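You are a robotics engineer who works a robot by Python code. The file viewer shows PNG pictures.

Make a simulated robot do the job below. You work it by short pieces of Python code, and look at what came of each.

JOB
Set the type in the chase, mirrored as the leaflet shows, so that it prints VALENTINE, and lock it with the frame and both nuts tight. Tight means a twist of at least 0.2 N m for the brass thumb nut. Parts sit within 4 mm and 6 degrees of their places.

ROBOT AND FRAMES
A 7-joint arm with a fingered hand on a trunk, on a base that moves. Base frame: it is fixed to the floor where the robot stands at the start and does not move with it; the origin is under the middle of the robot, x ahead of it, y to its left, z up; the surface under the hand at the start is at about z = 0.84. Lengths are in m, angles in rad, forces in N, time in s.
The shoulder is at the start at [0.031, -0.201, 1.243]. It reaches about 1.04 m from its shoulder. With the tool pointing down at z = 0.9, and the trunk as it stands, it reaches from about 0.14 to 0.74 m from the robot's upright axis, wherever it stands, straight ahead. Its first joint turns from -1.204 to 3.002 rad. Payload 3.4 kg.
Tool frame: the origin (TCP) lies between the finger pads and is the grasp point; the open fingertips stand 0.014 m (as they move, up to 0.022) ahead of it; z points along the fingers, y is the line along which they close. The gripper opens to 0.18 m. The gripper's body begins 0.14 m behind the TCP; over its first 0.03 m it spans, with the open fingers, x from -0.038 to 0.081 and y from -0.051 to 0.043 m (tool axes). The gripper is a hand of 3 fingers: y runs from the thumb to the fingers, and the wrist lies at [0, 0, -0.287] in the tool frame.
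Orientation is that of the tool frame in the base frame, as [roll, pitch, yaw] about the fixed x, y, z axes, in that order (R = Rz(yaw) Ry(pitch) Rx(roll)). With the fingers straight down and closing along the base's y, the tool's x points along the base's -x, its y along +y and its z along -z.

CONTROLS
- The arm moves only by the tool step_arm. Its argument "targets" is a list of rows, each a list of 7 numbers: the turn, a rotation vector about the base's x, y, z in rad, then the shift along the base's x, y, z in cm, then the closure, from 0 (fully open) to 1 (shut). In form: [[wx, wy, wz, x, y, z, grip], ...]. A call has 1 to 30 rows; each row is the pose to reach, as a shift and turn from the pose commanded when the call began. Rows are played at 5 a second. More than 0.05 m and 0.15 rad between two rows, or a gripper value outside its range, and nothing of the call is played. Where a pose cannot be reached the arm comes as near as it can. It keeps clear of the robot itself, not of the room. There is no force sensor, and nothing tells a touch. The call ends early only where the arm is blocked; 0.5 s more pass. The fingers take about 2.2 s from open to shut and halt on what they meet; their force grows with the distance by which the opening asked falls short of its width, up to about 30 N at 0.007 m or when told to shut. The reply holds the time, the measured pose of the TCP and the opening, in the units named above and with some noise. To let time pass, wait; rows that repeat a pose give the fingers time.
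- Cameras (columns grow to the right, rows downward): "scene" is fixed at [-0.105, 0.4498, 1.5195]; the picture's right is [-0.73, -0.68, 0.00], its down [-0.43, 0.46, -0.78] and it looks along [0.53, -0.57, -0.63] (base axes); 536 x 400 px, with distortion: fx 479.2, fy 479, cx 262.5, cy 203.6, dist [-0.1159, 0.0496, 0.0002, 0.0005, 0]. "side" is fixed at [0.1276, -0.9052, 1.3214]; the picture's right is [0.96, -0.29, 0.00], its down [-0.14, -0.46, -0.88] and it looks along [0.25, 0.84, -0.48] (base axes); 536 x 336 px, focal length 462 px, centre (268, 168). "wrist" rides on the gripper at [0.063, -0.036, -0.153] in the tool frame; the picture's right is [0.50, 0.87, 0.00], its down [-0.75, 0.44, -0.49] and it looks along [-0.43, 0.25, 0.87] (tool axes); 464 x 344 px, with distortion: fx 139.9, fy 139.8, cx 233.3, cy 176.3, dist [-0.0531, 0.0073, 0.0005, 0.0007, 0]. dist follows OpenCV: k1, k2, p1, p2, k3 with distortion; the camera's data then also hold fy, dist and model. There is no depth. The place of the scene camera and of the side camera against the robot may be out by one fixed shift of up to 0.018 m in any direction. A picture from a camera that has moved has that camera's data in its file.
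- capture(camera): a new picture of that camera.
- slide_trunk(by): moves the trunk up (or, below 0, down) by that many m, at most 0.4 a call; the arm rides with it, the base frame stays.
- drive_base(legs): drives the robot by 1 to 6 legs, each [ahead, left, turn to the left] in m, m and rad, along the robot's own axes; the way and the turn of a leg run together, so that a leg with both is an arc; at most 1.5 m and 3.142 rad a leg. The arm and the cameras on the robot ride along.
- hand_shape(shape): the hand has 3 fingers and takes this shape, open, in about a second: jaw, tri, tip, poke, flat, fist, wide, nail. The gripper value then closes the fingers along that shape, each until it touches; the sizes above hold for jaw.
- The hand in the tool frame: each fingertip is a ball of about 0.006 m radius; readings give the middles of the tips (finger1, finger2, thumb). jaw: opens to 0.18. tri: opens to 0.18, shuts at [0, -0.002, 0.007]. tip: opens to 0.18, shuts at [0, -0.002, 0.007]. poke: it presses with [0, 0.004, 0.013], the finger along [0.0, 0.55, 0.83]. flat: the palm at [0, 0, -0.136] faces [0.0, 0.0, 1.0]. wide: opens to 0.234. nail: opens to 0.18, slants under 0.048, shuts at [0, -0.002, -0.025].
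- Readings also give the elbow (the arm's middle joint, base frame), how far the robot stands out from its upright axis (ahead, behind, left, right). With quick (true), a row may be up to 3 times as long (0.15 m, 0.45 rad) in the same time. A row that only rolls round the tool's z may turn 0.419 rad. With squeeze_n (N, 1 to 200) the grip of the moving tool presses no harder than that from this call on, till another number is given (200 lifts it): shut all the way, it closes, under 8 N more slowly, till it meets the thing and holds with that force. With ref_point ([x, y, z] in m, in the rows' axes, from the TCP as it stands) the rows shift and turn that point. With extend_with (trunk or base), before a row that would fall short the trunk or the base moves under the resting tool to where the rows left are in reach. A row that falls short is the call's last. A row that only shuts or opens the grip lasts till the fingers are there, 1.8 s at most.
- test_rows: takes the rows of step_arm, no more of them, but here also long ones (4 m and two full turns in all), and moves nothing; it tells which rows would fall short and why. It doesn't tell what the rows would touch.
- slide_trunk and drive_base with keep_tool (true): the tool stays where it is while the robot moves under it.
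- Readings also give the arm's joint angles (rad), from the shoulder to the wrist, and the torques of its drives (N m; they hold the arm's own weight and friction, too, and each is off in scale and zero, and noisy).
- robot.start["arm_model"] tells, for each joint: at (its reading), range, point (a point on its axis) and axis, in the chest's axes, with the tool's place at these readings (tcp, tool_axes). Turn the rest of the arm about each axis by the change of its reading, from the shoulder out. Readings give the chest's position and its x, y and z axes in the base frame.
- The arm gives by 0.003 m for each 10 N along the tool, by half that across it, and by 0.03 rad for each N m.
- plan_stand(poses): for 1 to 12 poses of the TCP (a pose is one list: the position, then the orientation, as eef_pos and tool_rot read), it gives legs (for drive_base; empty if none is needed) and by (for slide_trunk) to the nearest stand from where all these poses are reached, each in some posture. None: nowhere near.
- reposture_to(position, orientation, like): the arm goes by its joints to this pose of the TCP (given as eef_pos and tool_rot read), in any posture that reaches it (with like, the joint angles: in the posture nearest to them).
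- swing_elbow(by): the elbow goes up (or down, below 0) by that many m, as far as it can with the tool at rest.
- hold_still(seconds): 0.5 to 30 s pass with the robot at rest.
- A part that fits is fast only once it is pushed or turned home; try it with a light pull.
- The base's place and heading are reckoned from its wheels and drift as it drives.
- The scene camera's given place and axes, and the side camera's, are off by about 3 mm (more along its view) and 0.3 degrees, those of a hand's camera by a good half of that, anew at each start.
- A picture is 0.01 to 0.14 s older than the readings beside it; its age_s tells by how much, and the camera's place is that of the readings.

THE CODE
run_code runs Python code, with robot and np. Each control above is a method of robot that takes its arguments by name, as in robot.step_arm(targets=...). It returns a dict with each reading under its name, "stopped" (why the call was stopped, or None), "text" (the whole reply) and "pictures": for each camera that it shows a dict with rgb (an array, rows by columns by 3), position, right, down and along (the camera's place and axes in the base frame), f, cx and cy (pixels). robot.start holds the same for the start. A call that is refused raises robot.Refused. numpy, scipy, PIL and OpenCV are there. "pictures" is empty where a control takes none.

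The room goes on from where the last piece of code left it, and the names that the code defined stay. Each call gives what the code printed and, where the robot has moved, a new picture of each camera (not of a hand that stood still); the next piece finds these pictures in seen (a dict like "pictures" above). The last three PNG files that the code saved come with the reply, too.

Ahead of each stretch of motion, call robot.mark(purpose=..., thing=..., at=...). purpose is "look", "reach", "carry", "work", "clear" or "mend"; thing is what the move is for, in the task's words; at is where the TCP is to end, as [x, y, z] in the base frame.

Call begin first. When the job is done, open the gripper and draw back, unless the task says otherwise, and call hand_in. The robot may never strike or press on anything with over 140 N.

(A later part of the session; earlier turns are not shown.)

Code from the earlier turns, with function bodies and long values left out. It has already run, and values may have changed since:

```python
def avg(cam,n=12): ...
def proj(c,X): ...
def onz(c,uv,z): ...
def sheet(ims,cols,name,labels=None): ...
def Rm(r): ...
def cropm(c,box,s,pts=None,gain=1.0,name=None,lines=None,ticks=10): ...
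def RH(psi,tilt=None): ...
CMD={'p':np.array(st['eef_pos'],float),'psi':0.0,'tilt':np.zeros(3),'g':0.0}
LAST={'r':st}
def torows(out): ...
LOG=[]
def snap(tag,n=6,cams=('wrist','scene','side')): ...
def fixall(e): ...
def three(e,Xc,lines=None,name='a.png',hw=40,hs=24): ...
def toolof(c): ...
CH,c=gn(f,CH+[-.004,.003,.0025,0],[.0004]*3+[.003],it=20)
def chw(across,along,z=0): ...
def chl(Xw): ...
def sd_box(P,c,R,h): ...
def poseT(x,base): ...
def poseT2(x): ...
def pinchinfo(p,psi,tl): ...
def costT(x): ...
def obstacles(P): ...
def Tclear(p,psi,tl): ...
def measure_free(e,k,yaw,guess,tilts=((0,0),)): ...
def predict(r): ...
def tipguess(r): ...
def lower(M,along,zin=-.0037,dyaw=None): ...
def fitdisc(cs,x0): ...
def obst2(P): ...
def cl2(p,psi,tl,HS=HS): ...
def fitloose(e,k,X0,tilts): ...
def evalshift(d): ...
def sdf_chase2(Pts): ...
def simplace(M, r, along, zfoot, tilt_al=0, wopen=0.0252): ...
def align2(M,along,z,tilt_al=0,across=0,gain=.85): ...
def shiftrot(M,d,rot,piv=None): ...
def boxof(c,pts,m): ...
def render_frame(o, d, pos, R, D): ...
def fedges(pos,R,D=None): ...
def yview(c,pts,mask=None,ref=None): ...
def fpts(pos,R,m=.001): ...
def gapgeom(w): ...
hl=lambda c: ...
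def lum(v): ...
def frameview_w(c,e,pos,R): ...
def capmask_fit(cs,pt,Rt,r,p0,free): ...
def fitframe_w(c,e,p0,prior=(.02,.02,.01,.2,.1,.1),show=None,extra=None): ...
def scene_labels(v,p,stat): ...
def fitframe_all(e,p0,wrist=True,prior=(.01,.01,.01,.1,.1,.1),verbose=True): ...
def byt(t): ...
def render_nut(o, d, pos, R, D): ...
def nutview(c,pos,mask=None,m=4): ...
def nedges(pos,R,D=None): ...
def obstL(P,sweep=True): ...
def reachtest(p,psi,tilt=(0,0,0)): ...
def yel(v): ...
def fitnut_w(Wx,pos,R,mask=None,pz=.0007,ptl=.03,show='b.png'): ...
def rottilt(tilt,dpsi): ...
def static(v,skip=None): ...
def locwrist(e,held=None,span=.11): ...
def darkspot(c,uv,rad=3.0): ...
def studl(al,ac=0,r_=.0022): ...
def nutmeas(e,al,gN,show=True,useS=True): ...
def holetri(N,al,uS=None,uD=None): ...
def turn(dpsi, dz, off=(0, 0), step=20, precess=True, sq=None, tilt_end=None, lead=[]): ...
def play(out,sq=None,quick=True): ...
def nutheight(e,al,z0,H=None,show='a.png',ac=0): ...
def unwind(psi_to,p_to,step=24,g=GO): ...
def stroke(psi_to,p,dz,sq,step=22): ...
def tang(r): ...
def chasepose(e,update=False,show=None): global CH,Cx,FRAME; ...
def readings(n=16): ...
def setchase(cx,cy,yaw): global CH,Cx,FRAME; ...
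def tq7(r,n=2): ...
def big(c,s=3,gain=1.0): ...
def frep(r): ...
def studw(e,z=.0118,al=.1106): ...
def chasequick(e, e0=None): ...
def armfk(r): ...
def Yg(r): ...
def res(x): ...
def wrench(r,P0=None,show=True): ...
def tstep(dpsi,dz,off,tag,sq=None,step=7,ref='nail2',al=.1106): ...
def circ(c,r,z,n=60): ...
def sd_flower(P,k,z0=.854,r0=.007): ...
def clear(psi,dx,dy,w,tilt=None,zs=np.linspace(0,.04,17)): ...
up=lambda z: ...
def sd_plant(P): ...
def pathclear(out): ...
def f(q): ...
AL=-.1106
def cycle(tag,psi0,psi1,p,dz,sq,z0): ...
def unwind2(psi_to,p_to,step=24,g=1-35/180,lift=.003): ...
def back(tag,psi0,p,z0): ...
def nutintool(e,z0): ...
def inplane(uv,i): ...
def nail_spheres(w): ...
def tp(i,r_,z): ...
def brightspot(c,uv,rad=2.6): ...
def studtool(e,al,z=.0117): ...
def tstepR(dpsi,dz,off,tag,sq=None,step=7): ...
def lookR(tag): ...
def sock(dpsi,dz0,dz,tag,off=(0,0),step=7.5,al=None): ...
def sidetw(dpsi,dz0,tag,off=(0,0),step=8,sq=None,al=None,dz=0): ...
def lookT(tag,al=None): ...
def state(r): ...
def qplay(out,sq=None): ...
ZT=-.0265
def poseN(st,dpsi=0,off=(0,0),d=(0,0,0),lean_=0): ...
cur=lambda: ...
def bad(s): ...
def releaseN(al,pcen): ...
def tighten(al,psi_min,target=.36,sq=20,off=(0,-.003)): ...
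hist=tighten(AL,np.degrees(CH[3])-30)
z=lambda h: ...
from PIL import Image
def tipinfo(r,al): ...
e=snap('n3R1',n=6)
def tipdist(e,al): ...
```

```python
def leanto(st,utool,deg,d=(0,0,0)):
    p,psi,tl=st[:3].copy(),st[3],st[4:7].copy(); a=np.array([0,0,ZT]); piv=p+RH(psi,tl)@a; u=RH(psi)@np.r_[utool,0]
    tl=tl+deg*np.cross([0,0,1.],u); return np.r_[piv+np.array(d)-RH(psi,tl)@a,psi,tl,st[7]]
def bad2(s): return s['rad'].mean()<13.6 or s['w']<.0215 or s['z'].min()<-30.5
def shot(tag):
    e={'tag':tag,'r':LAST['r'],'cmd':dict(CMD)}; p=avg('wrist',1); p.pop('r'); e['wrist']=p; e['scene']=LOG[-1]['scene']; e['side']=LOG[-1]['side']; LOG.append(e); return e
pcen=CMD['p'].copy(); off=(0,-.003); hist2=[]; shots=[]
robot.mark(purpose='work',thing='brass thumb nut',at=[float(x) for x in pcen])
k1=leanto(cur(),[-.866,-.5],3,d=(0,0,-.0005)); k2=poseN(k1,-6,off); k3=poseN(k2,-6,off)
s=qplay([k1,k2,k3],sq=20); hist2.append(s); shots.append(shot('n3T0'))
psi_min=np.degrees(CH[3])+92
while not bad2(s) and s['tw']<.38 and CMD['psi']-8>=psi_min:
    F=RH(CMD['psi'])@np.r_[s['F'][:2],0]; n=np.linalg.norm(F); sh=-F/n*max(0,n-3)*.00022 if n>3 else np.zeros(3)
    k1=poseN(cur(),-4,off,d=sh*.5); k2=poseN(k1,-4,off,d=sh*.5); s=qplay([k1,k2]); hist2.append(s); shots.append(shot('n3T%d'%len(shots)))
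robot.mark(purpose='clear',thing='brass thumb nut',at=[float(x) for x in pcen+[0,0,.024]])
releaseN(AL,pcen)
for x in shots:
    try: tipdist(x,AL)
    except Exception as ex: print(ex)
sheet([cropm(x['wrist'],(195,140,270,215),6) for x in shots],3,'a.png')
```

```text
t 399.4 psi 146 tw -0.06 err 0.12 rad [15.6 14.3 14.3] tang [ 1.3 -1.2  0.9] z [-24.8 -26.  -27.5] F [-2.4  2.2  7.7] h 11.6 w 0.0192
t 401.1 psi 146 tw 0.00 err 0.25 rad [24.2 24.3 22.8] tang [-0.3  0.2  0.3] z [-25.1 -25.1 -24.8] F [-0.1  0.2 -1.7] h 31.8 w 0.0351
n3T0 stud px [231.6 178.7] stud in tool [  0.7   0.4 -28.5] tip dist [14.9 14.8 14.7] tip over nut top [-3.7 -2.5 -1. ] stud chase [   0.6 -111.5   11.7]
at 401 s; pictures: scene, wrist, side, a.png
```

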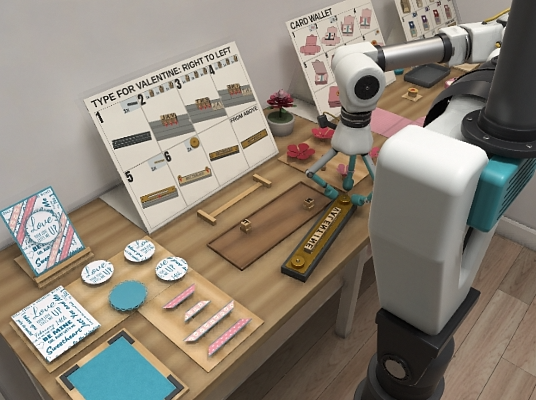

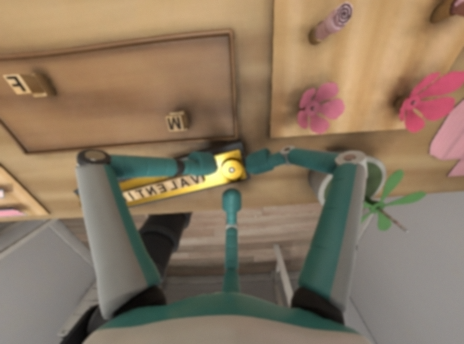

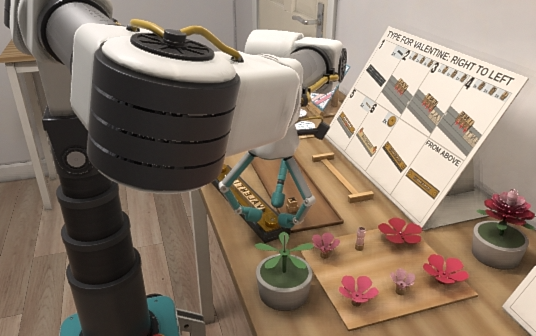

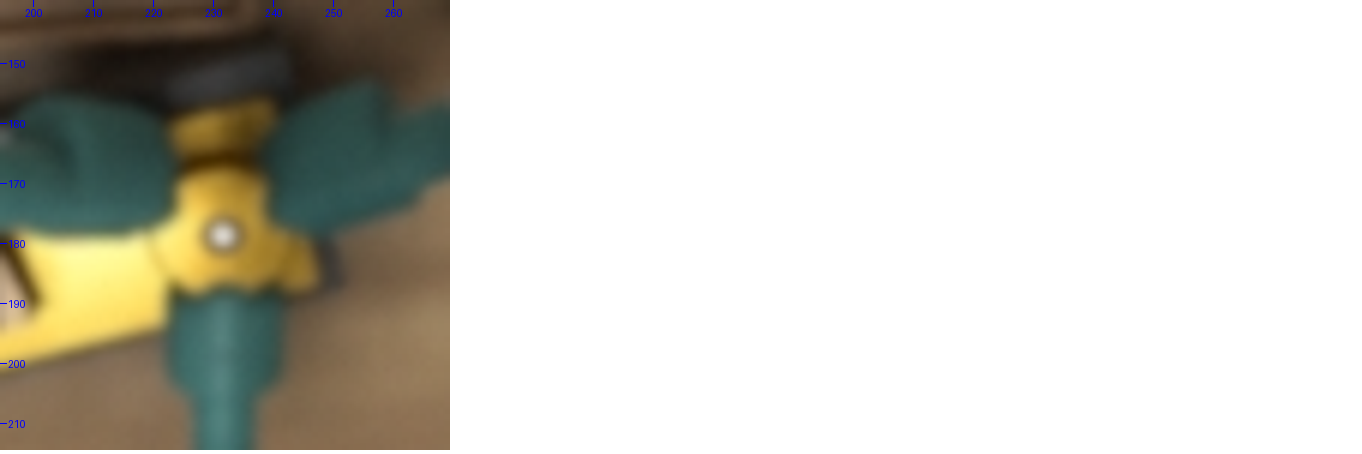

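```python
e=snap('n3off',n=6)
for x in LOG[-78:]:
    al=.1106 if 'L' in x['tag'] else AL
    try:
        r=x['r']; F=np.array(r['fingertips'])*1e3; D3=np.array([[.866,.5],[-.866,.5],[0,-1]]); rad=np.array([d@f[:2] for d,f in zip(D3,F)]); w_=wrench(r,show=False)
        H=np.array([chl(np.array(r['eef_pos'])+Rm(r)@f*1e-3)[2]*1e3 for f in F])
        print('%-9s'%x['tag'],r['shape'],'psi %4.0f ask %5.1f w %5.1f'%(x['cmd']['psi'],(1-x['cmd']['g'])*180,r['width']*1e3),'rad',rad.round(1),'m %.1f'%rad.mean(),'z',F[:,2].round(1),'H',H.round(1),'F',(Rm(r).T@w_[:3]).round(1),'tw %.2f'%-w_[3])
    except Exception as ex: print(x['tag'],ex)
three(e,chw(0,AL,.010),hw=40,hs=20)
```

```text
2 24.8 24. ] m 24.4 z [-25.  -25.4 -24.6] H [76.8 77.2 76.6] F [-0.2  0.1 -0.3] tw 0.01
nail2     nail psi  221 ask  36.0 w  35.2 rad [24.2 24.8 24. ] m 24.4 z [-25.  -25.4 -24.6] H [76.8 77.2 76.6] F [-0.2  0.1 -0.3] tw 0.01
nailL1    nail psi  212 ask  31.0 w  31.1 rad [22.3 22.6 22.5] m 22.5 z [-25.2 -25.4 -24.3] H [14.2 14.5 13.4] F [ 0.1 -0.3  1.1] tw -0.07
nailL2    nail psi  212 ask  31.0 w  31.1 rad [22.3 22.6 22.5] m 22.5 z [-25.2 -25.4 -24.3] H [11.4 11.7 10.6] F [ 0.  -0.   1.9] tw -0.05
nailL3    nail psi  212 ask  31.0 w  31.3 rad [21.8 22.6 22.5] m 22.3 z [-25.3 -25.4 -24.3] H [11.1 11.3 10.2] F [-0.3  0.4  2.4] tw 0.06
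nailL4    nail psi  212 ask   9.0 w  26.8 rad [17.1 17.1 19. ] m 17.7 z [-26.7 -26.8 -25.6] H [11.2 11.4 10.2] F [-0.6  2.6 -0.3] tw -0.09
nailL5    nail psi  200 ask   9.0 w  26.3 rad [16.6 15.2 18.4] m 16.7 z [-26.6 -28.1 -26.9] H [11.  12.4 11.3] F [-2.6  1.  -3. ] tw 0.04
nailL6    nail psi  186 ask   9.0 w  25.0 rad [16.9 15.2 16.9] m 16.3 z [-27.1 -28.1 -26.7] H [11.4 12.4 11.1] F [-6.2  3.   4.9] tw 0.22
nailL7    nail psi  174 ask   9.0 w  25.0 rad [16.9 14.8 16.9] m 16.2 z [-27.1 -27.4 -26.7] H [10.  10.3  9.7] F [-4.3  5.7  3.3] tw 0.48
relNL     jaw psi  185 ask 180.0 w 179.0 rad [95.9 96.2 93.1] m 95.1 z [8.  7.8 8.1] H [42.4 43.3 42.9] F [ 0.2 -0.  -0.4] tw -0.00
overNR    jaw psi  240 ask  34.0 w  32.3 rad [22.2 23.2 23.2] m 22.8 z [6.8 6.1 7.1] H [32.2 33.  32. ] F [-0.6 -0.2 -1.2] tw 0.05
atNR      jaw psi  239 ask  36.0 w  34.5 rad [24.5 23.7 23.7] m 24.0 z [7.5 7.6 8. ] H [-4.1 -4.3 -4.6] F [0.4 0.1 1.5] tw 0.01
gripNR    jaw psi  239 ask  14.0 w  27.2 rad [16.  17.4 16.9] m 16.8 z [5.8 6.6 5.5] H [-3.6 -4.4 -3.2] F [0.7 1.  3.8] tw 0.07
liftNR    jaw psi  239 ask  14.0 w  25.7 rad [16.  16.9 17.7] m 16.9 z [5.8 5.7 6.4] H [44.  44.  43.4] F [-0.3  0.  -1. ] tw 0.05
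hoverNR   jaw psi  290 ask  14.0 w  24.7 rad [14.6 17.1 18.5] m 16.7 z [6.4 6.5 7. ] H [25.8 25.6 25.2] F [-0.2  0.2 -0.5] tw 0.05
hoverNR2  jaw psi  290 ask  14.0 w  25.0 rad [15.7 16.9 18.5] m 17.0 z [6.2 5.9 7.3] H [21.1 21.3 20. ] F [-0.3 -0.2  1.9] tw -0.06
onNR      jaw psi  290 ask  14.0 w  25.4 rad [15.7 17.6 18.3] m 17.2 z [6.7 6.2 6.6] H [14.5 14.9 14.6] F [-1.  -0.1 -1.4] tw 0.02
turnR1    jaw psi  -15 ask  14.0 w  24.8 rad [15.7 16.1 18.3] m 16.7 z [6.7 6.1 6.6] H [13.9 14.5 14.1] F [-2.7  0.5  1.7] tw 0.02
turnR2b   jaw psi  305 ask  32.0 w  34.3 rad [22.5 24.4 22.9] m 23.3 z [6.9 7.1 6.9] H [11.9 11.6 11.8] F [1.9 1.6 0.3] tw -0.12
turnR2    jaw psi  -15 ask  12.0 w  24.9 rad [16.3 15.8 16.3] m 16.2 z [5.4 5.3 6.2] H [15.1 15.2 14.4] F [-0.3  0.9  1.8] tw 0.13
turnR3b   jaw psi  300 ask  35.0 w  34.2 rad [23.7 23.8 22.4] m 23.3 z [6.9 7.2 6.8] H [13.9 13.5 14. ] F [-0.4 -0.1 -0.3] tw 0.01
turnR3    jaw psi  -12 ask  12.0 w  23.2 rad [14.8 17.5 14.2] m 15.5 z [6.3 6.1 5.9] H [13.4 13.5 13.7] F [-3.2  3.9 -1.4] tw 0.15
turnR4b   jaw psi  300 ask  35.0 w  34.1 rad [24.  24.7 23.3] m 24.0 z [7.  8.2 6.8] H [14.2 12.9 14.4] F [-0.2  0.4  0.5] tw 0.04
gripR4    jaw psi  300 ask  12.0 w  23.7 rad [16.9 16.1 15.6] m 16.2 z [7.5 6.5 6.4] H [12.7 13.7 13.7] F [-0.4 -0.4 -0.1] tw 0.00
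turnR4a   jaw psi   85 ask  12.0 w  24.3 rad [16.5 15.8 14.8] m 15.7 z [6.2 6.5 6.2] H [13.1 13.  13.3] F [ 2.7 -1.2 -1.8] tw 0.18
turnR4    jaw psi  -10 ask  12.0 w  22.7 rad [17.7 16.  14. ] m 15.9 z [5.9 5.4 5.3] H [13.6 14.1 14.1] F [ 1.2 -0.8  1.7] tw 0.19
nailR0    nail psi   33 ask 180.0 w 179.8 rad [96.1 95.8 96.8] m 96.2 z [8.5 8.6 8.6] H [42.  41.7 41.3] F [-0.2 -0.1 -0.4] tw 0.02
nailR1    nail psi   33 ask  32.0 w  31.9 rad [21.4 21.9 23.5] m 22.3 z [-25.6 -23.8 -24.9] H [16.4 14.6 15.6] F [-0.2 -0.1  0.9] tw -0.08
nailR2    nail psi   33 ask   9.0 w  24.9 rad [15.1 17.  17.4] m 16.5 z [-26.9 -27.1 -25.6] H [12.2 12.4 10.8] F [-0.5  1.7 -0.6] tw -0.07
nailR3    nail psi   17 ask   9.0 w  18.3 rad [ 9.7 14.6  8.1] m 10.8 z [-28.6 -27.9 -33.7] H [13.  12.4 18.2] F [-0.1  4.5  4.1] tw -0.02
nailR4    nail psi   33 ask  32.0 w  32.7 rad [23.1 23.1 22.3] m 22.8 z [-25.3 -24.8 -25.4] H [13.4 12.8 13.4] F [ 0.3 -0.8  0.9] tw -0.04
nailR5    nail psi   34 ask  32.0 w  33.0 rad [21.8 21.8 22.3] m 22.0 z [-26.3 -25.7 -25.4] H [11.6 11.  10.5] F [-0.7 -0.7  4.5] tw -0.04
nailR6    nail psi   34 ask   9.0 w  25.7 rad [16.2 16.1 18.5] m 16.9 z [-27.  -26.7 -25.4] H [11.  10.6  9.3] F [-0.8  0.5  2.2] tw -0.06
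nailR7    nail psi   22 ask   9.0 w  25.4 rad [16.9 16.1 17.3] m 16.8 z [-26.5 -27.5 -27.2] H [10.1 11.1 10.7] F [-8.1  1.3 11.7] tw -0.03
nailR7b   nail psi   22 ask   9.0 w  25.4 rad [16.9 16.1 17.3] m 16.8 z [-26.5 -27.5 -27.2] H [10.1 11.1 10.7] F [-8.1  1.3 11.7] tw -0.03
offR      jaw psi   45 ask 180.0 w 178.3 rad [96.1 94.3 93.1] m 94.5 z [7.2 7.5 8.2] H [43.3 43.8 42.5] F [ 0.1 -0.1 -1. ] tw 0.02
sockR0    jaw psi  135 ask  12.0 w  11.0 rad [11.  12.9 12.7] m 12.2 z [7.  6.8 8.6] H [24.9 25.2 23.4] F [ 0.2  0.  -0.2] tw 0.03
sockR1    jaw psi  135 ask  12.0 w  14.1 rad [11.5 11.6 12.7] m 11.9 z [5.5 6.4 8.6] H [21.2 20.2 18.1] F [ 0.1 -1.3 22.4] tw 0.10
sockR2    jaw psi  105 ask  12.0 w   8.6 rad [ 8.8  8.7 11. ] m 9.5 z [6.2 5.6 6.2] H [21.4 22.  21.5] F [-0.9  1.6 33.8] tw 0.18
sideR0    jaw psi  175 ask  32.0 w  32.6 rad [23.8 21.6 23.5] m 23.0 z [8.  5.9 6.8] H [11.3 13.5 12.5] F [ 0.3  0.3 -0.3] tw 0.04
sideR1    jaw psi  175 ask  14.0 w  23.7 rad [13.8 15.1 13.1] m 14.0 z [5.4 5.  5. ] H [13.4 13.7 13.7] F [-0.2 -1.7 14.2] tw 0.12
sideR2    jaw psi  151 ask  14.0 w  26.2 rad [15.5 11.  13.5] m 13.3 z [3.5 4.5 4.1] H [13.5 12.4 12.9] F [ 0.1 -2.1 32. ] tw 0.16
sideR3    jaw psi  151 ask  14.0 w  25.8 rad [16.1 11.7 13.1] m 13.6 z [4.8 4.4 5.7] H [12.6 12.9 11.7] F [ 0.6 -1.5 20.6] tw 0.15
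rimR0     jaw psi  225 ask  31.0 w  31.6 rad [22.1 21.6 22.1] m 21.9 z [7.1 6.4 6.5] H [16.7 17.4 17.4] F [-0.1  0.4 -0.9] tw 0.02
rimR1     jaw psi  225 ask  13.0 w  21.8 rad [17.2 16.2 15. ] m 16.1 z [7.1 5.6 6.9] H [12.2 13.7 12.5] F [-1.6  1.3  9. ] tw -0.05
rimR2     jaw psi  195 ask  13.0 w  22.5 rad [17.2 15.9 15. ] m 16.1 z [7.1 6.3 5.9] H [12.8 13.5 14. ] F [-0.2  0.6  2.1] tw 0.24
rimR3     jaw psi  175 ask  13.0 w  22.5 rad [14.6 15.2 15. ] m 14.9 z [5.7 5.6 5.9] H [13.3 13.3 13. ] F [ 2.9 -3.   4.3] tw 0.20
rimR4     jaw psi  153 ask  13.0 w  21.6 rad [14.9 12.1 11.2] m 12.7 z [5.5 5.2 4.5] H [13.7 14.1 14.7] F [ 3.6 -2.   3.8] tw 0.10
finR0     jaw psi  173 ask  31.0 w  30.0 rad [20.9 18.4 17.2] m 18.8 z [7.4 5.8 6. ] H [11.5 13.1 12.8] F [-0.2 -0.  -0.1] tw -0.05
finR1     jaw psi  164 ask  13.0 w  12.7 rad [-4.2  5.4  4.3] m 1.8 z [-0.5  2.8  2.8] H [15.4 12.  12.1] F [3.5 0.6 7.5] tw -0.05
finR2     jaw psi  164 ask  13.0 w  12.7 rad [-4.2  5.4  4.3] m 1.8 z [-0.5  2.8  2.8] H [15.4 12.  12.1] F [3.5 0.6 7.5] tw -0.05
offR2     nail psi   37 ask 180.0 w 179.4 rad [96.2 95.7 95.8] m 95.9 z [6.7 6.9 8.6] H [53.2 52.7 50.6] F [-0.  -0.1 -0.5] tw 0.01
n2R0      nail psi   38 ask  32.0 w  32.0 rad [22.9 21.7 21.8] m 22.1 z [-24.9 -25.4 -26. ] H [16.7 17.2 18. ] F [-0.4 -0.   0.6] tw -0.02
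n2R1      nail psi   38 ask  32.0 w  33.0 rad [21.3 23.2 21.8] m 22.1 z [-25.6 -25.2 -26. ] H [11.7 11.3 12.2] F [-0.9 -1.1  4.6] tw -0.07
n2R2      nail psi   38 ask  19.0 w  25.1 rad [17.5 17.7 18.2] m 17.8 z [-26.8 -26.7 -25.7] H [11.1 11.1 10. ] F [-0.8  2.4  5.4] tw -0.08
n2R3      nail psi    2 ask  35.0 w  35.3 rad [22.9 23.9 23. ] m 23.3 z [-25.6 -26.2 -26.4] H [29.7 30.4 30.6] F [ 0.  -0.6 -1.9] tw -0.03
n3R0      nail psi  158 ask  32.0 w  32.6 rad [21.7 22.6 22.1] m 22.1 z [-25.3 -24.4 -24.4] H [15.4 14.5 14.4] F [ 0.4  0.1 -0.4] tw -0.02
n3R1      nail psi  158 ask  19.0 w  23.8 rad [17.2 12.9 15.4] m 15.2 z [-25.5 -27.  -28.6] H [ 9.7 11.2 12.9] F [-2.8 -0.2  3.6] tw -0.06
n3T0      nail psi  146 ask  19.0 w  19.2 rad [15.6 14.3 14.3] m 14.7 z [-24.8 -26.  -27.5] H [10.9 11.1 12.7] F [-2.4  2.2  7.7] tw -0.06
n3off     nail psi  146 ask  35.0 w  35.1 rad [24.2 24.3 22.8] m 23.7 z [-25.1 -25.1 -24.8] H [31.8 31.9 31.5] F [-0.1  0.2 -1.7] tw 0.00
at 401 s; pictures: a.png
```

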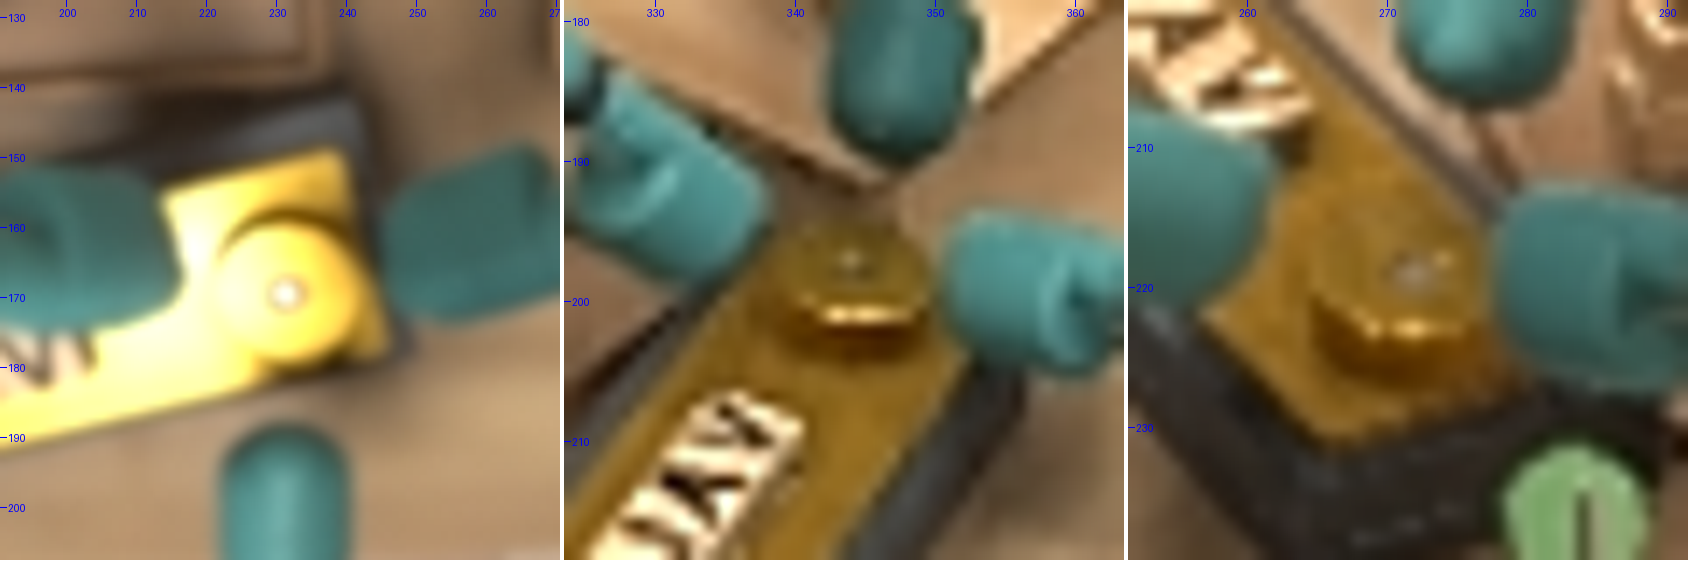

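```python
tags=['n2R1','n2R2','n3R0','n3R1','n3T0','nailR2','nailR3','nailR6','nailR7','nailL4','nailL6','nailL7']
E_={x['tag']:x for x in LOG}
def tipmarks(x,im,box,s):
    from PIL import ImageDraw
    W_=fixall(x)[0]; pt_,Rt_=toolof(W_); d=ImageDraw.Draw(im)
    for f in x['r']['fingertips']:
        u,v=proj(W_,pt_+Rt_@np.array(f)); X=(u+.5-box[0])*s; Y=(v+.5-box[1])*s; d.ellipse([X-3,Y-3,X+3,Y+3],fill=(255,0,0))
    d.text((5,im.size[1]-14),x['tag'],fill=(255,255,255)); return im
box=(200,148,264,212); ims=[]
for t in tags:
    x=E_[t]; im=Image.fromarray(np.clip(np.asarray(x['wrist']['rgb']),0,255).astype(np.uint8)).crop(box).resize((448,448),Image.BICUBIC); ims.append(tipmarks(x,im,box,7))
S=Image.new('RGB',(448*4,448*3))
for i,im in enumerate(ims): S.paste(im,(448*(i%4),448*(i//4)))
S.save('/tmp/a.png')
```

```text
at 401 s; pictures: a.png
```

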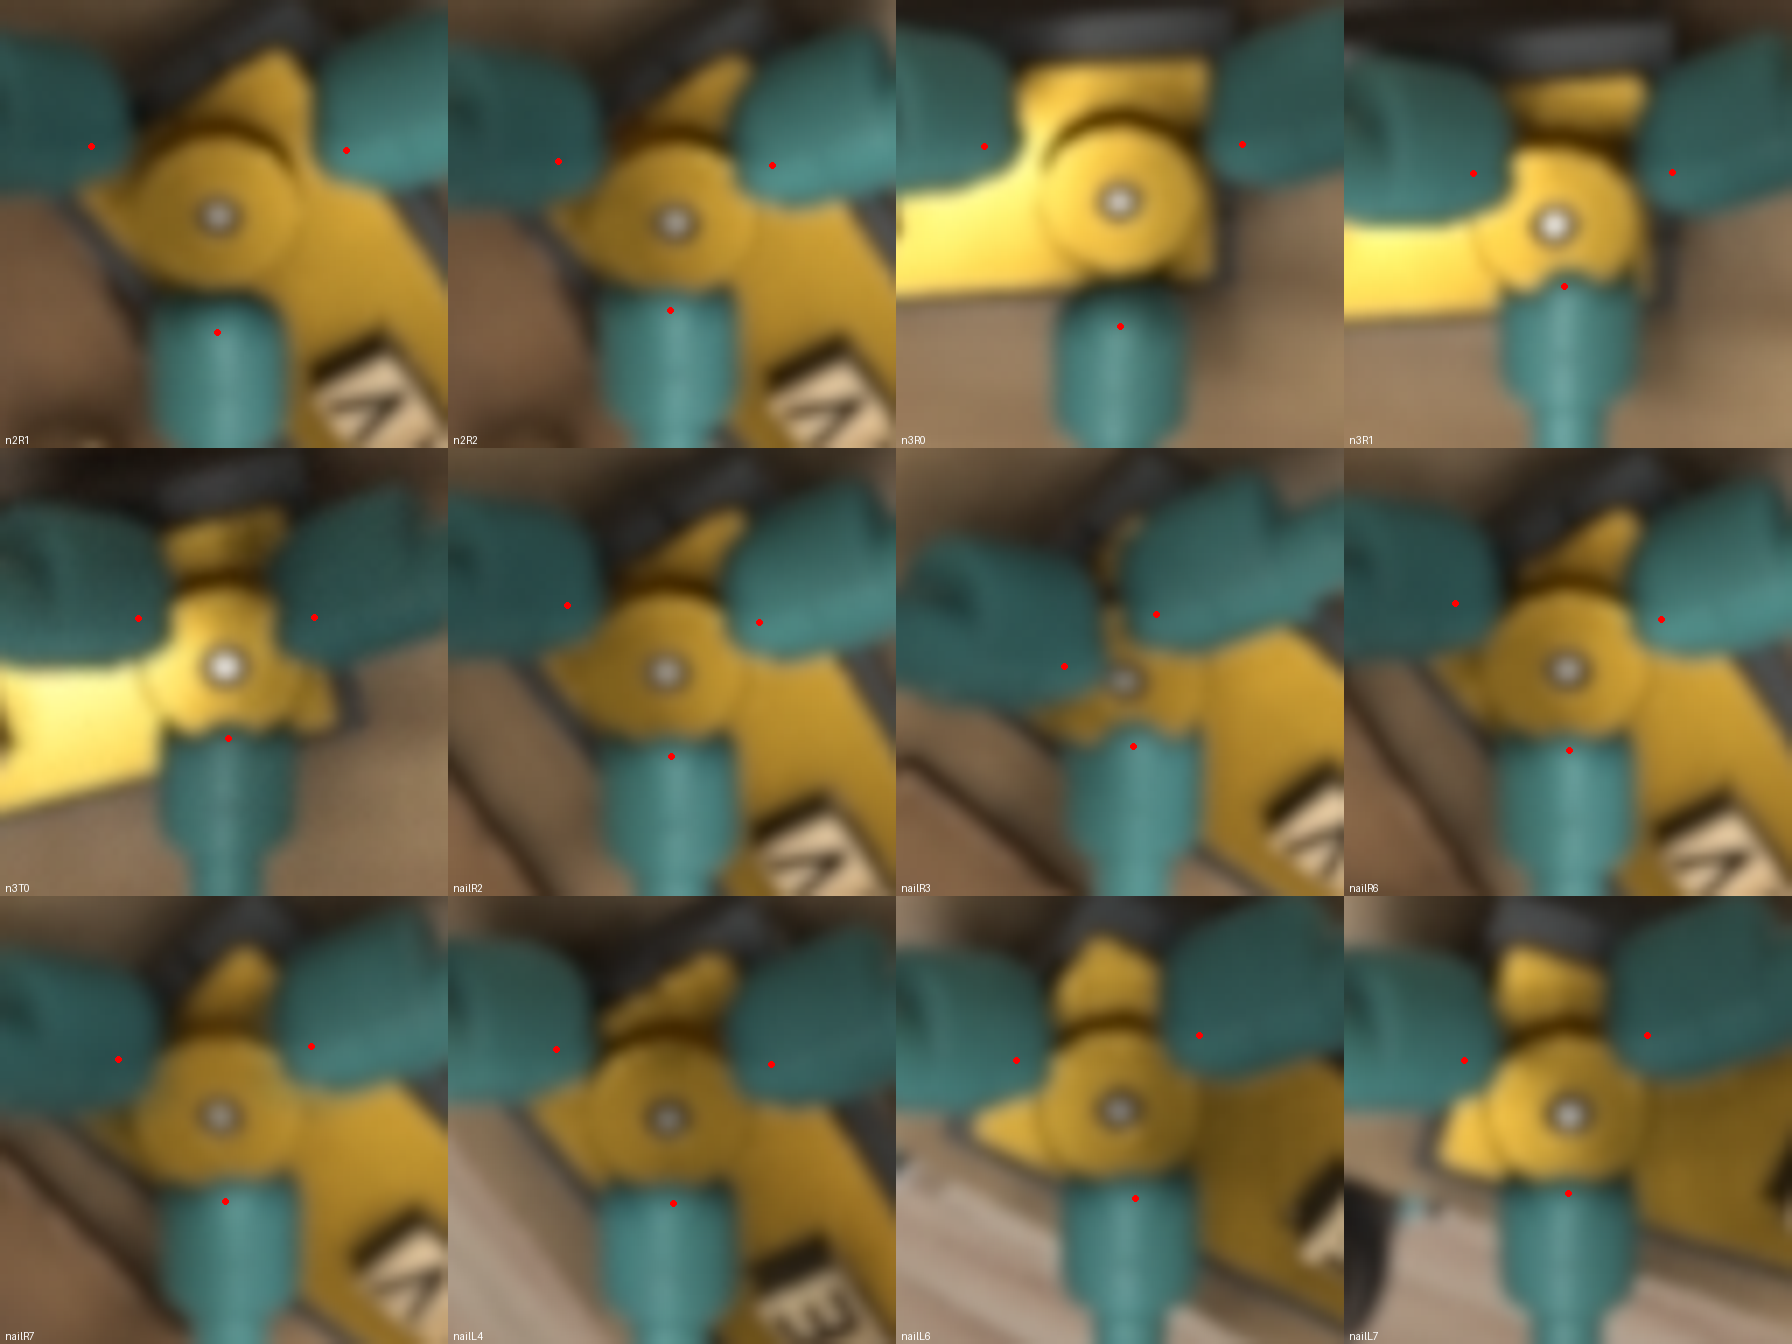

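```python
def panel(tags,name):
    rows=[]
    for t in tags:
        x=E_[t]; W_,S_,D_=fixall(x); pt_,Rt_=toolof(W_); c=pt_+Rt_@(np.mean(x['r']['fingertips'],0)*[0,0,1]); col=[]
        for cam,h in ((W_,26),(S_,16),(D_,18)):
            u,v=proj(cam,c).round().astype(int); box=(u-h,v-h,u+h,v+h); sc=300/(2*h)
            im=Image.fromarray(np.clip(np.asarray(cam['rgb'])*1.25,0,255).astype(np.uint8)).crop(box).resize((300,300),Image.BICUBIC)
            from PIL import ImageDraw
            d=ImageDraw.Draw(im)
            for f in x['r']['fingertips']:
                uu,vv=proj(cam,pt_+Rt_@np.array(f)); X=(uu+.5-box[0])*sc; Y=(vv+.5-box[1])*sc; d.ellipse([X-2,Y-2,X+2,Y+2],fill=(255,0,0))
            d.text((3,3),t,fill=(255,255,255)); col.append(im)
        rows.append(col)
    S=Image.new('RGB',(300*len(rows),900))
    for i,col in enumerate(rows):
        for j,im in enumerate(col): S.paste(im,(300*i,300*j))
    S.save('/tmp/'+name)
panel(['liftNR','gripR4','rimR1','rimR2','rimR3','rimR4'],'a.png')
panel(['sideR1','sideR2','sockR2','finR0','finR1','n3R1'],'b.png')
for x in LOG:
    if x['tag'] in ('gripNL','liftNL','turnL1','turnL2','turnL3','turnL4','turnL5','tightL1','tightL2','lowL','twL1'):
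        r=x['r']; F=np.array(r['fingertips'])*1e3; rad=np.array([d@f[:2] for d,f in zip(D3,F)]); w_=wrench(r,show=False); H=np.array([chl(np.array(r['eef_pos'])+Rm(r)@f*1e-3)[2]*1e3 for f in F])
        print('%-9s'%x['tag'],r['shape'],'psi %4.0f ask %5.1f w %5.1f'%(x['cmd']['psi'],(1-x['cmd']['g'])*180,r['width']*1e3),'rad',rad.round(1),'m %.1f'%rad.mean(),'z',F[:,2].round(1),'H',H.round(1),'F',(Rm(r).T@w_[:3]).round(1),'tw %.2f'%-w_[3])
```

```text
gripNL    jaw psi  348 ask  14.0 w  22.3 rad [17.1 16.6 16.9] m 16.9 z [7.4 7.6 6. ] H [-9.  -8.6 -5.1] F [0.2 1.7 2.4] tw 0.13
liftNL    jaw psi  348 ask  14.0 w  21.8 rad [17.1 16.6 16.7] m 16.8 z [7.4 7.6 6.9] H [19.1 19.4 22. ] F [ 0.2 -0.  -0.5] tw -0.00
turnL1    jaw psi   24 ask  14.0 w  22.1 rad [15.9 16.1 16.7] m 16.2 z [5.7 6.8 6.4] H [15.7 14.3 13.9] F [0.2 1.3 1.4] tw 0.08
turnL2    jaw psi   38 ask  12.0 w  21.8 rad [15.8 16.9 17.1] m 16.6 z [6.5 7.8 6.9] H [13.4 12.2 13. ] F [-0.2 -1.5  0.2] tw 0.02
turnL3    jaw psi   40 ask  12.0 w  22.3 rad [16.7 16.3 17.1] m 16.7 z [7.3 7.  6.9] H [11.  11.4 11.4] F [-0.8  1.6 -2.4] tw 0.01
turnL4    jaw psi   40 ask  12.0 w  23.1 rad [16.1 15.9 15.8] m 15.9 z [7.7 6.8 6.2] H [11.6 12.5 13. ] F [-1.6  1.  -4.9] tw 0.04
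turnL5    jaw psi   40 ask  12.0 w  22.8 rad [16.3 15.4 15.9] m 15.9 z [6.6 7.2 5.7] H [12.6 11.9 13.4] F [ 2.2  3.8 -1.8] tw 0.16
tightL1   jaw psi  235 ask  12.0 w  22.1 rad [14.3 14.3 15.8] m 14.8 z [6.5 7.5 5.9] H [12.9 11.7 13.6] F [-0.4  1.3 -3.6] tw 0.20
tightL2   jaw psi  211 ask  12.0 w  13.9 rad [-6.3  2.4  9. ] m 1.7 z [-0.2  2.3  4. ] H [20.1 17.6 15.9] F [0.4 3.9 0.9] tw 0.09
lowL      jaw psi  225 ask  34.0 w  35.1 rad [22.7 23.4 23.6] m 23.2 z [6.9 7.5 6.8] H [12.5 11.9 12.7] F [ 0.8 -0.6  5.9] tw 0.07
twL1      jaw psi  213 ask  12.0 w  27.4 rad [18.6 16.5 16.3] m 17.1 z [7.3 4.9 3.9] H [11.7 14.  15. ] F [-5.2 -0.8 -0.2] tw 0.16
at 401 s; pictures: a.png, b.png
```

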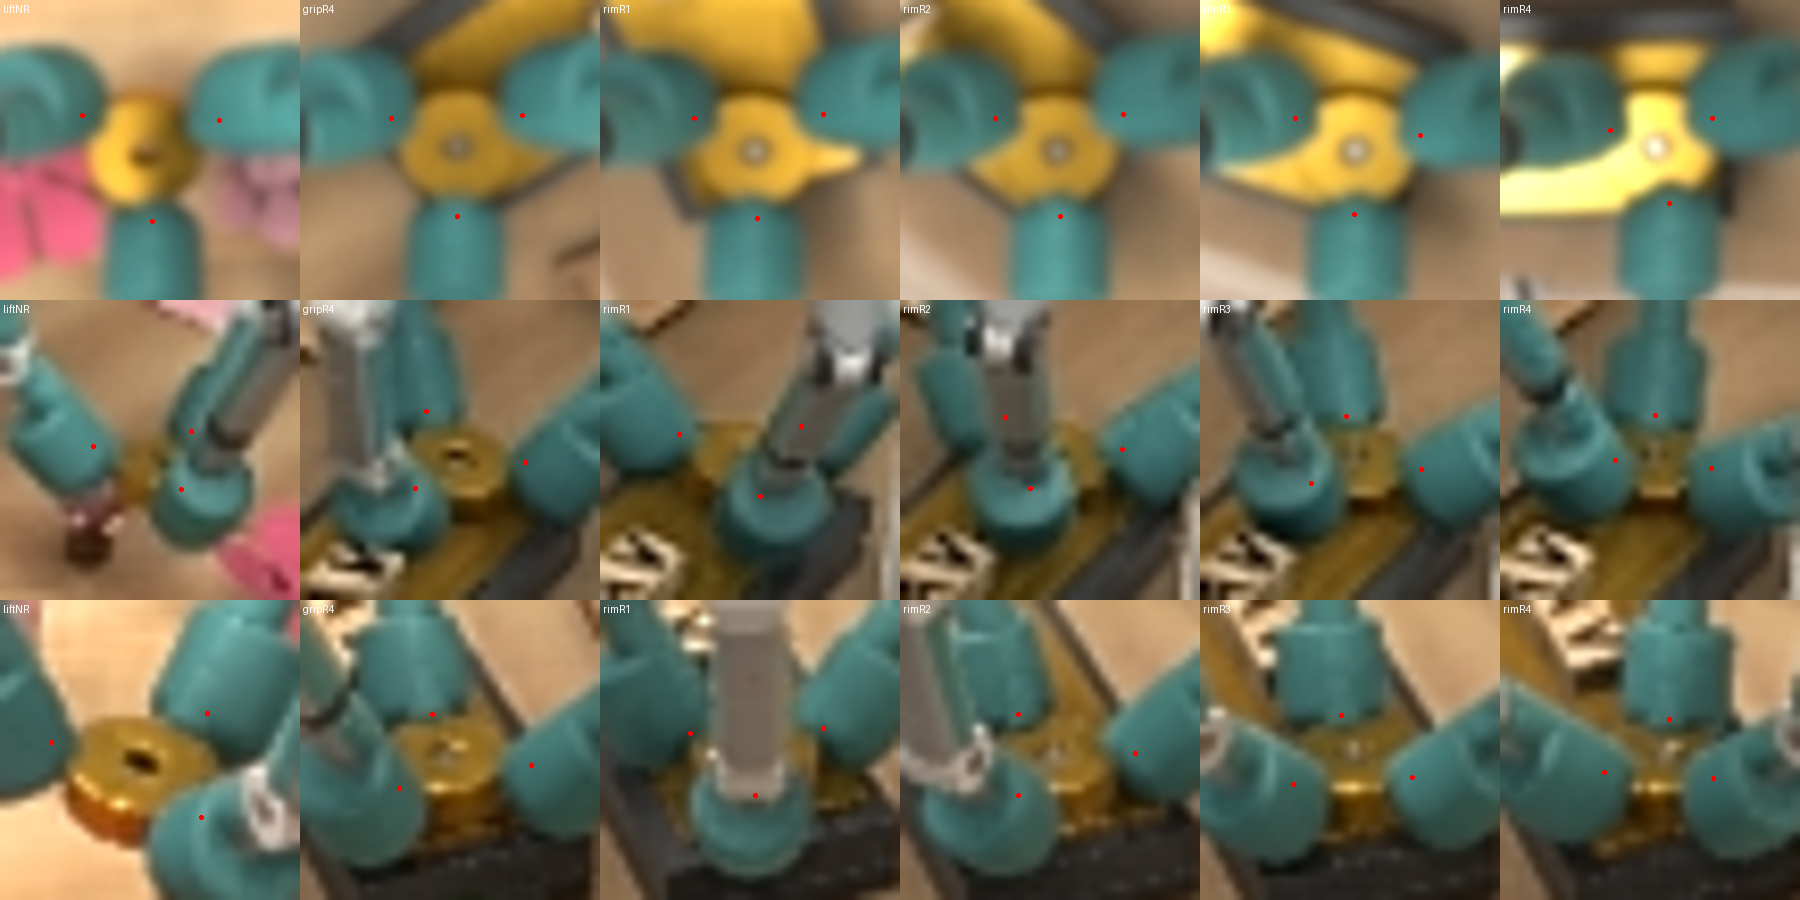

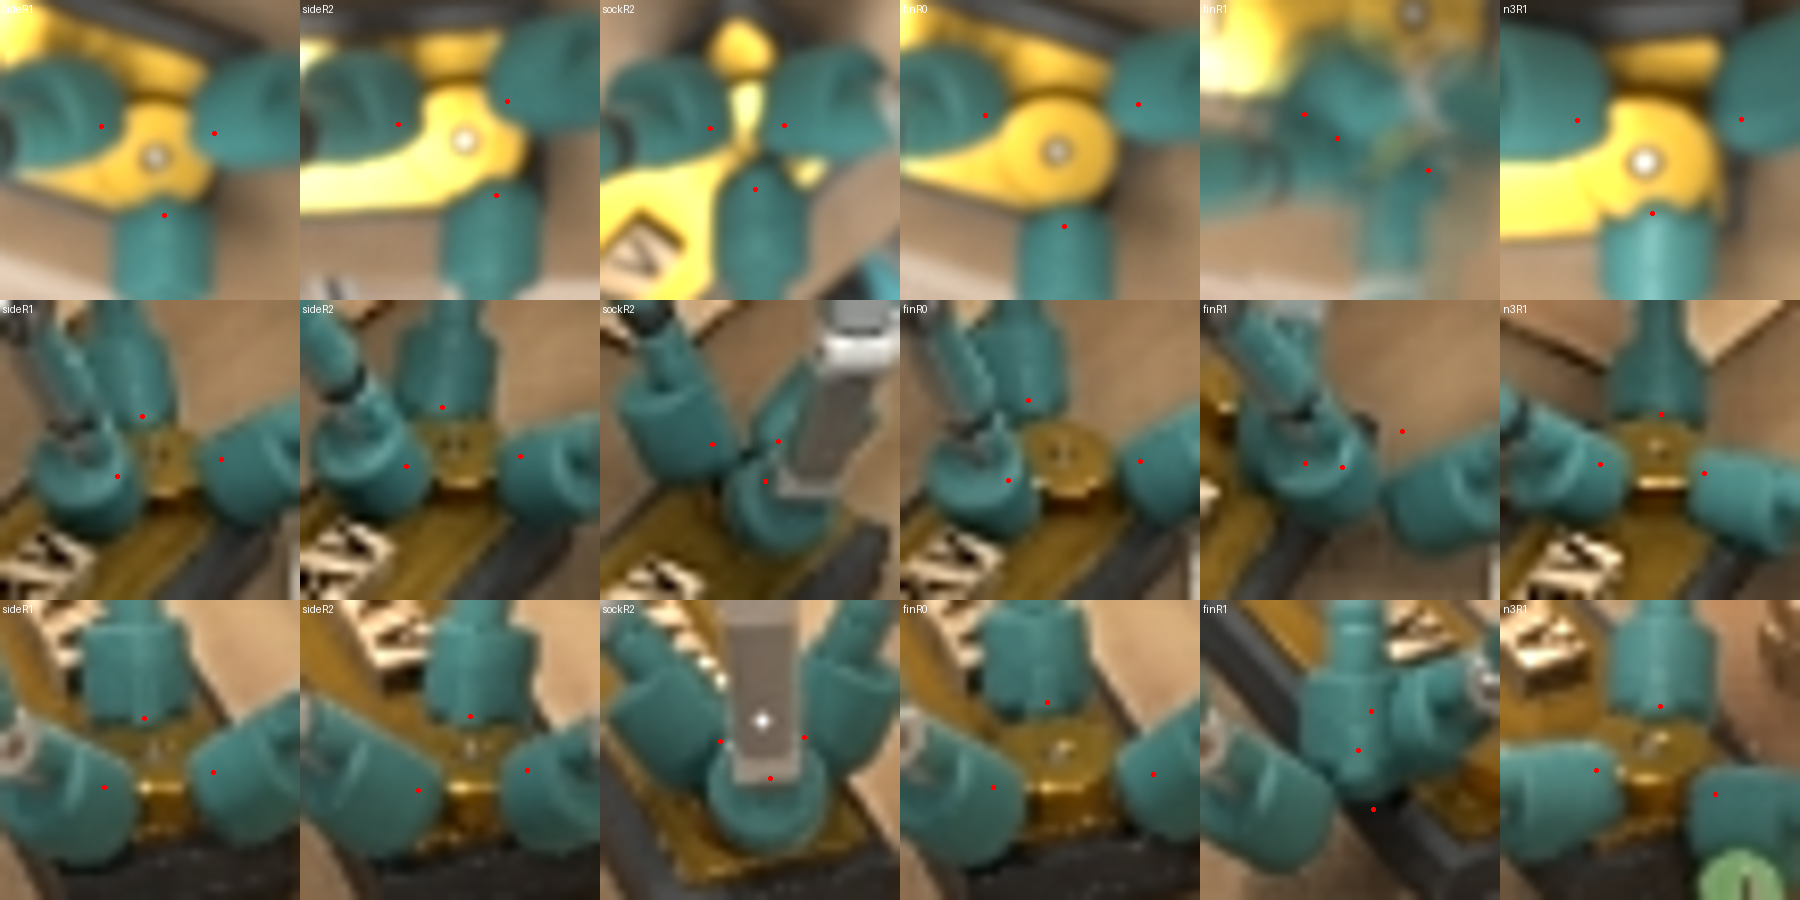

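```python
for t in ('n2R0','n2R1','n2R2','n2R3','n3R0','n3R1','n3off'):
    x=E_[t] if t in E_ else LOG[-1]; print(t,'cmd',(chl(x['cmd']['p'])*1e3).round(1),'read',(chl(x['r']['eef_pos'])*1e3).round(1),'psi %.1f'%x['cmd']['psi'],x['cmd']['tilt'].round(1))
e=LOG[-1]; chasepose(e); studtool(e,AL)
print(np.degrees(CH[3]), CMD)
psN=np.degrees(CH[3])+23; G=1-32/180
p0=CMD['p'].copy(); pc1=chw(.0008,-.1124,0)
c2=chl(E_['n2R1']['cmd']['p']); print(c2*1e3)
rowsN=[np.r_[p0,a,0,0,0,CMD['g']] for a in np.linspace(CMD['psi'],psN+14,6)[1:]]
rowsN+=[np.r_[(p0+chw(c2[0],c2[1],-.001))/2,psN+6,0,0,0,G],np.r_[chw(c2[0],c2[1],-.008),psN,0,0,0,G]]
print(robot.test_rows(targets=torows(rowsN))['text'])
```

```text
n2R0 cmd [   2.  -112.8  -10.5] read [   2.2 -110.9   -8.1] psi 38.1 [0. 0. 0.]
n2R1 cmd [   0.6 -113.   -18. ] read [   0.1 -111.6  -13.8] psi 38.1 [0. 0. 0.]
n2R2 cmd [   0.6 -113.1  -18.8] read [   0.8 -113.   -15.6] psi 38.1 [0. 0. 0.]
n2R3 cmd [   0.6 -113.1    4.4] read [  -0.6 -111.7    4.2] psi 2.1 [0. 0. 0.]
n3R0 cmd [   0.8 -112.4  -10.5] read [  -1.2 -111.    -9.9] psi 158.1 [0. 0. 0.]
n3R1 cmd [   0.8 -112.4  -18. ] read [   1.3 -112.   -15.7] psi 158.1 [0. 0. 0.]
n3off cmd [   0.8 -112.4    5.5] read [  -0.3 -111.2    6.8] psi 146.1 [-0. -0.  0.]
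chase: left stud [-0.   0.6] right stud [-0.3  0.6] yaw -0.06 23.0
   stud px [229.9 169.6] from tool axis: chase axes [-0.1  1.6  5.6] tool axes [-1.2 -1.1 -5.6]
12.1162816307298 {'p': array([ 0.3211, -0.2751,  0.8617]), 'psi': np.float64(146.1162816307298), 'tilt': array([-0., -0.,  0.]), 'g': np.float64(0.8055555555555556)}
[   0.6 -113.   -18. ]
every row is in reach
fingertips at the last pose, as now bent (base frame): [[0.295, -0.277, 0.875], [0.33, -0.253, 0.875], [0.333, -0.293, 0.875]]
at 401 s; pictures: scene, wrist, side
```

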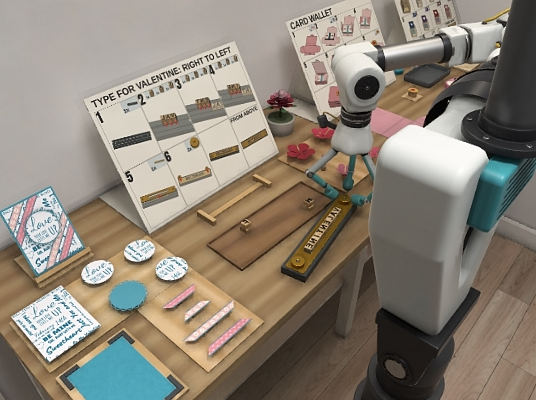

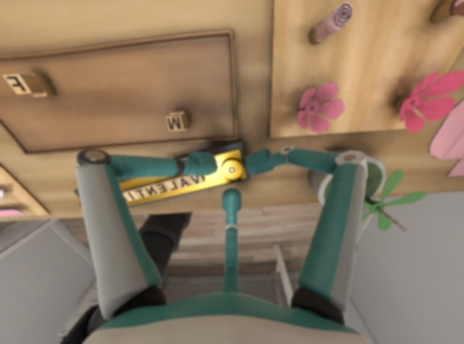

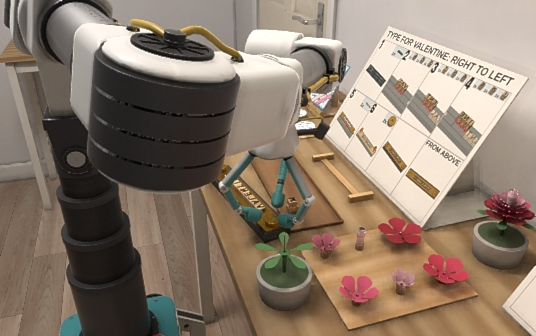

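```python
rowsN[-1]=np.r_[chw(.001,-.1128,-.0105),psN,0,0,0,G]
rowsN[-2]=np.r_[chw(.001,-.1126,0.0),psN+6,0,0,0,G]
robot.mark(purpose='reach',thing='brass thumb nut',at=[float(x) for x in chw(.0006,-.113,-.018)])
s=qplay(rowsN)
e=snap('n4R0',n=4); tipdist(e,AL); studtool(e,AL); print(tipinfo(e['r'],AL)); three(e,chw(0,AL,.010),hw=40,hs=20)
```

```text
t 402.9 psi 35 tw 0.01 err -0.13 rad [22.2 21.7 21.4] tang [ 0.   0.  -0.1] z [-25.2 -25.3 -25. ] F [ 0.2 -0.3  0.2] h 16.4 w 0.0317
n4R0 stud px [230.8 175. ] stud in tool [  0.5  -0.5 -20.9] tip dist [22.  22.4 20.9] tip over nut top [4.3 4.4 4.1] stud chase [  -0.4 -111.    11.7]
   stud px [230.8 175. ] from tool axis: chase axes [-0.2 -0.7 20.9] tool axes [  0.5  -0.5 -20.9]
t 402.9 w 0.0317 rad [22.2 21.7 21.4] z [-25.2 -25.3 -25. ] tipH [16.6 16.4 16.2] rr [22.1 20.9 22.3] F [ 0.2 -0.3  0.2] tw 0.01
at 403 s; pictures: scene, wrist, side, a.png
```

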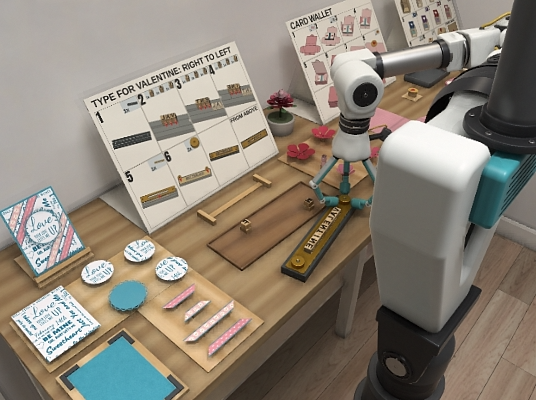

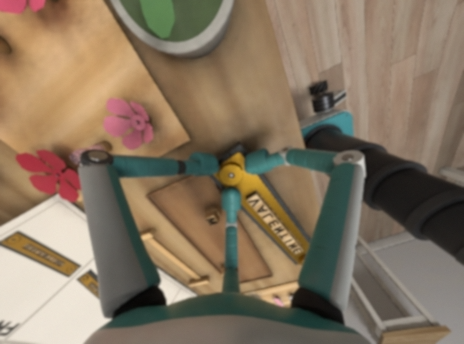

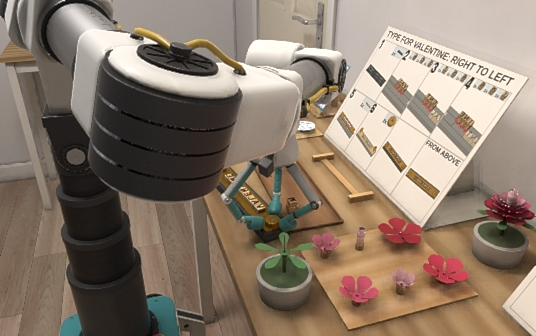

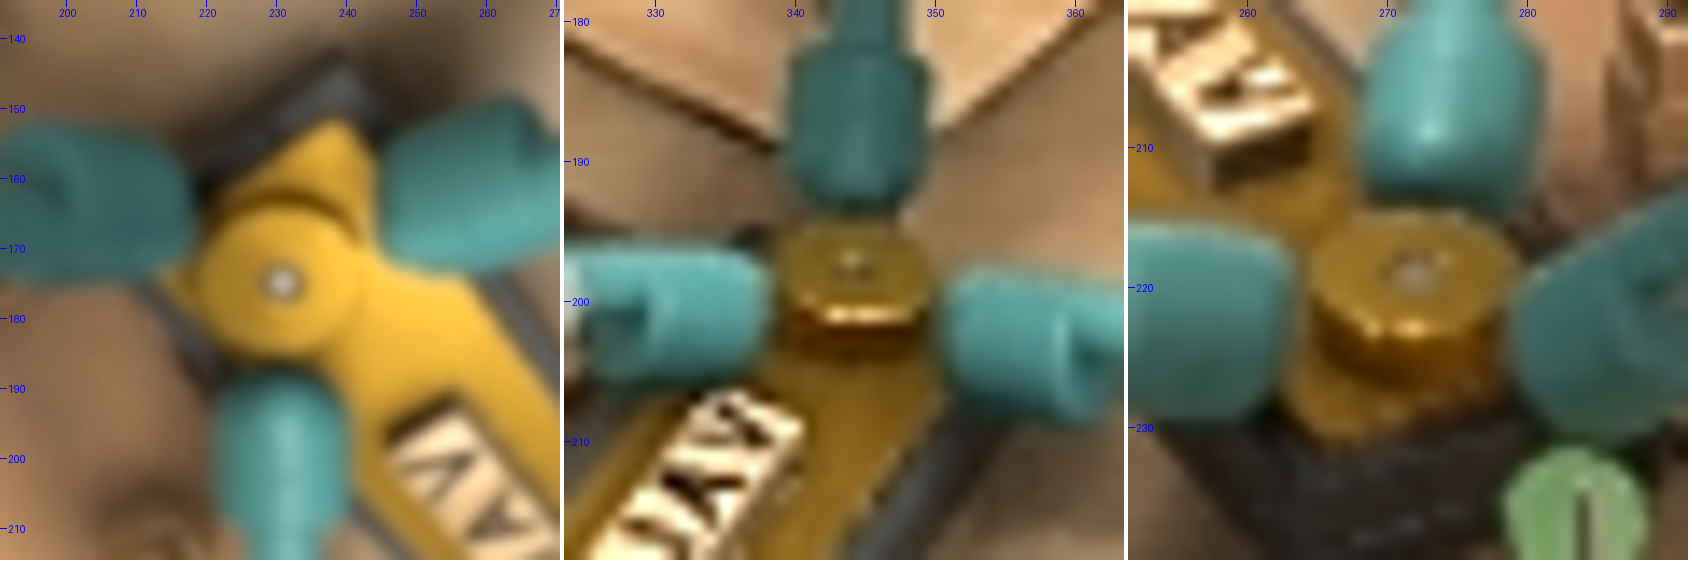

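```python
pc0=chw(.0008,-.1130,0); ps=CMD['psi']
s=qplay([np.r_[pc0+[0,0,h],ps,0,0,0,G] for h in(-.0125,-.0155,-.018)])
print(tipinfo(LAST['r'],AL))
if 2.5<s['F'][2]<8:
    robot.mark(purpose='work',thing='brass thumb nut',at=[float(x) for x in CMD['p']])
    p=CMD['p'].copy()
    s=qplay([np.r_[p+[0,0,-.0008],ps,0,0,0,1-19/180]]*2,sq=12)
    e=snap('n4R1',n=3); tipdist(e,AL); print(tipinfo(e['r'],AL)); three(e,chw(0,AL,.010),hw=40,hs=20)
```

```text
t 403.8 psi 35 tw -0.06 err 0.04 rad [22.2 21.8 21.4] tang [ 0.   0.5 -0.1] z [-25.2 -26.  -25. ] F [ 0.9 -0.4  3. ] h 11.7 w 0.0319
t 403.8 w 0.0319 rad [22.2 21.8 21.4] z [-25.2 -26.  -25. ] tipH [11.6 12.2 11.2] rr [22.6 21.8 21. ] F [ 0.9 -0.4  3. ] tw -0.06
t 405.4 psi 35 tw -0.01 err 0.21 rad [18.5 11.6 14.2] tang [ 0.5  0.9 -0.1] z [-26.2 -26.9 -28.2] F [0.3 2.4 5.6] h 12.3 w 0.0202
n4R1 stud px [234.2 176.6] stud in tool [  3.4   2.  -26.9] tip dist [14.6 14.3 16.6] tip over nut top [-0.7 -0.   1.3] stud chase [  -3.5 -109.7   11.7]
t 405.4 w 0.0202 rad [18.5 11.6 14.2] z [-26.2 -26.9 -28.2] tipH [11.5 12.  13.3] rr [18.5 10.9 15. ] F [0.3 2.4 5.6] tw -0.01
at 406 s; pictures: scene, wrist, side, a.png
```

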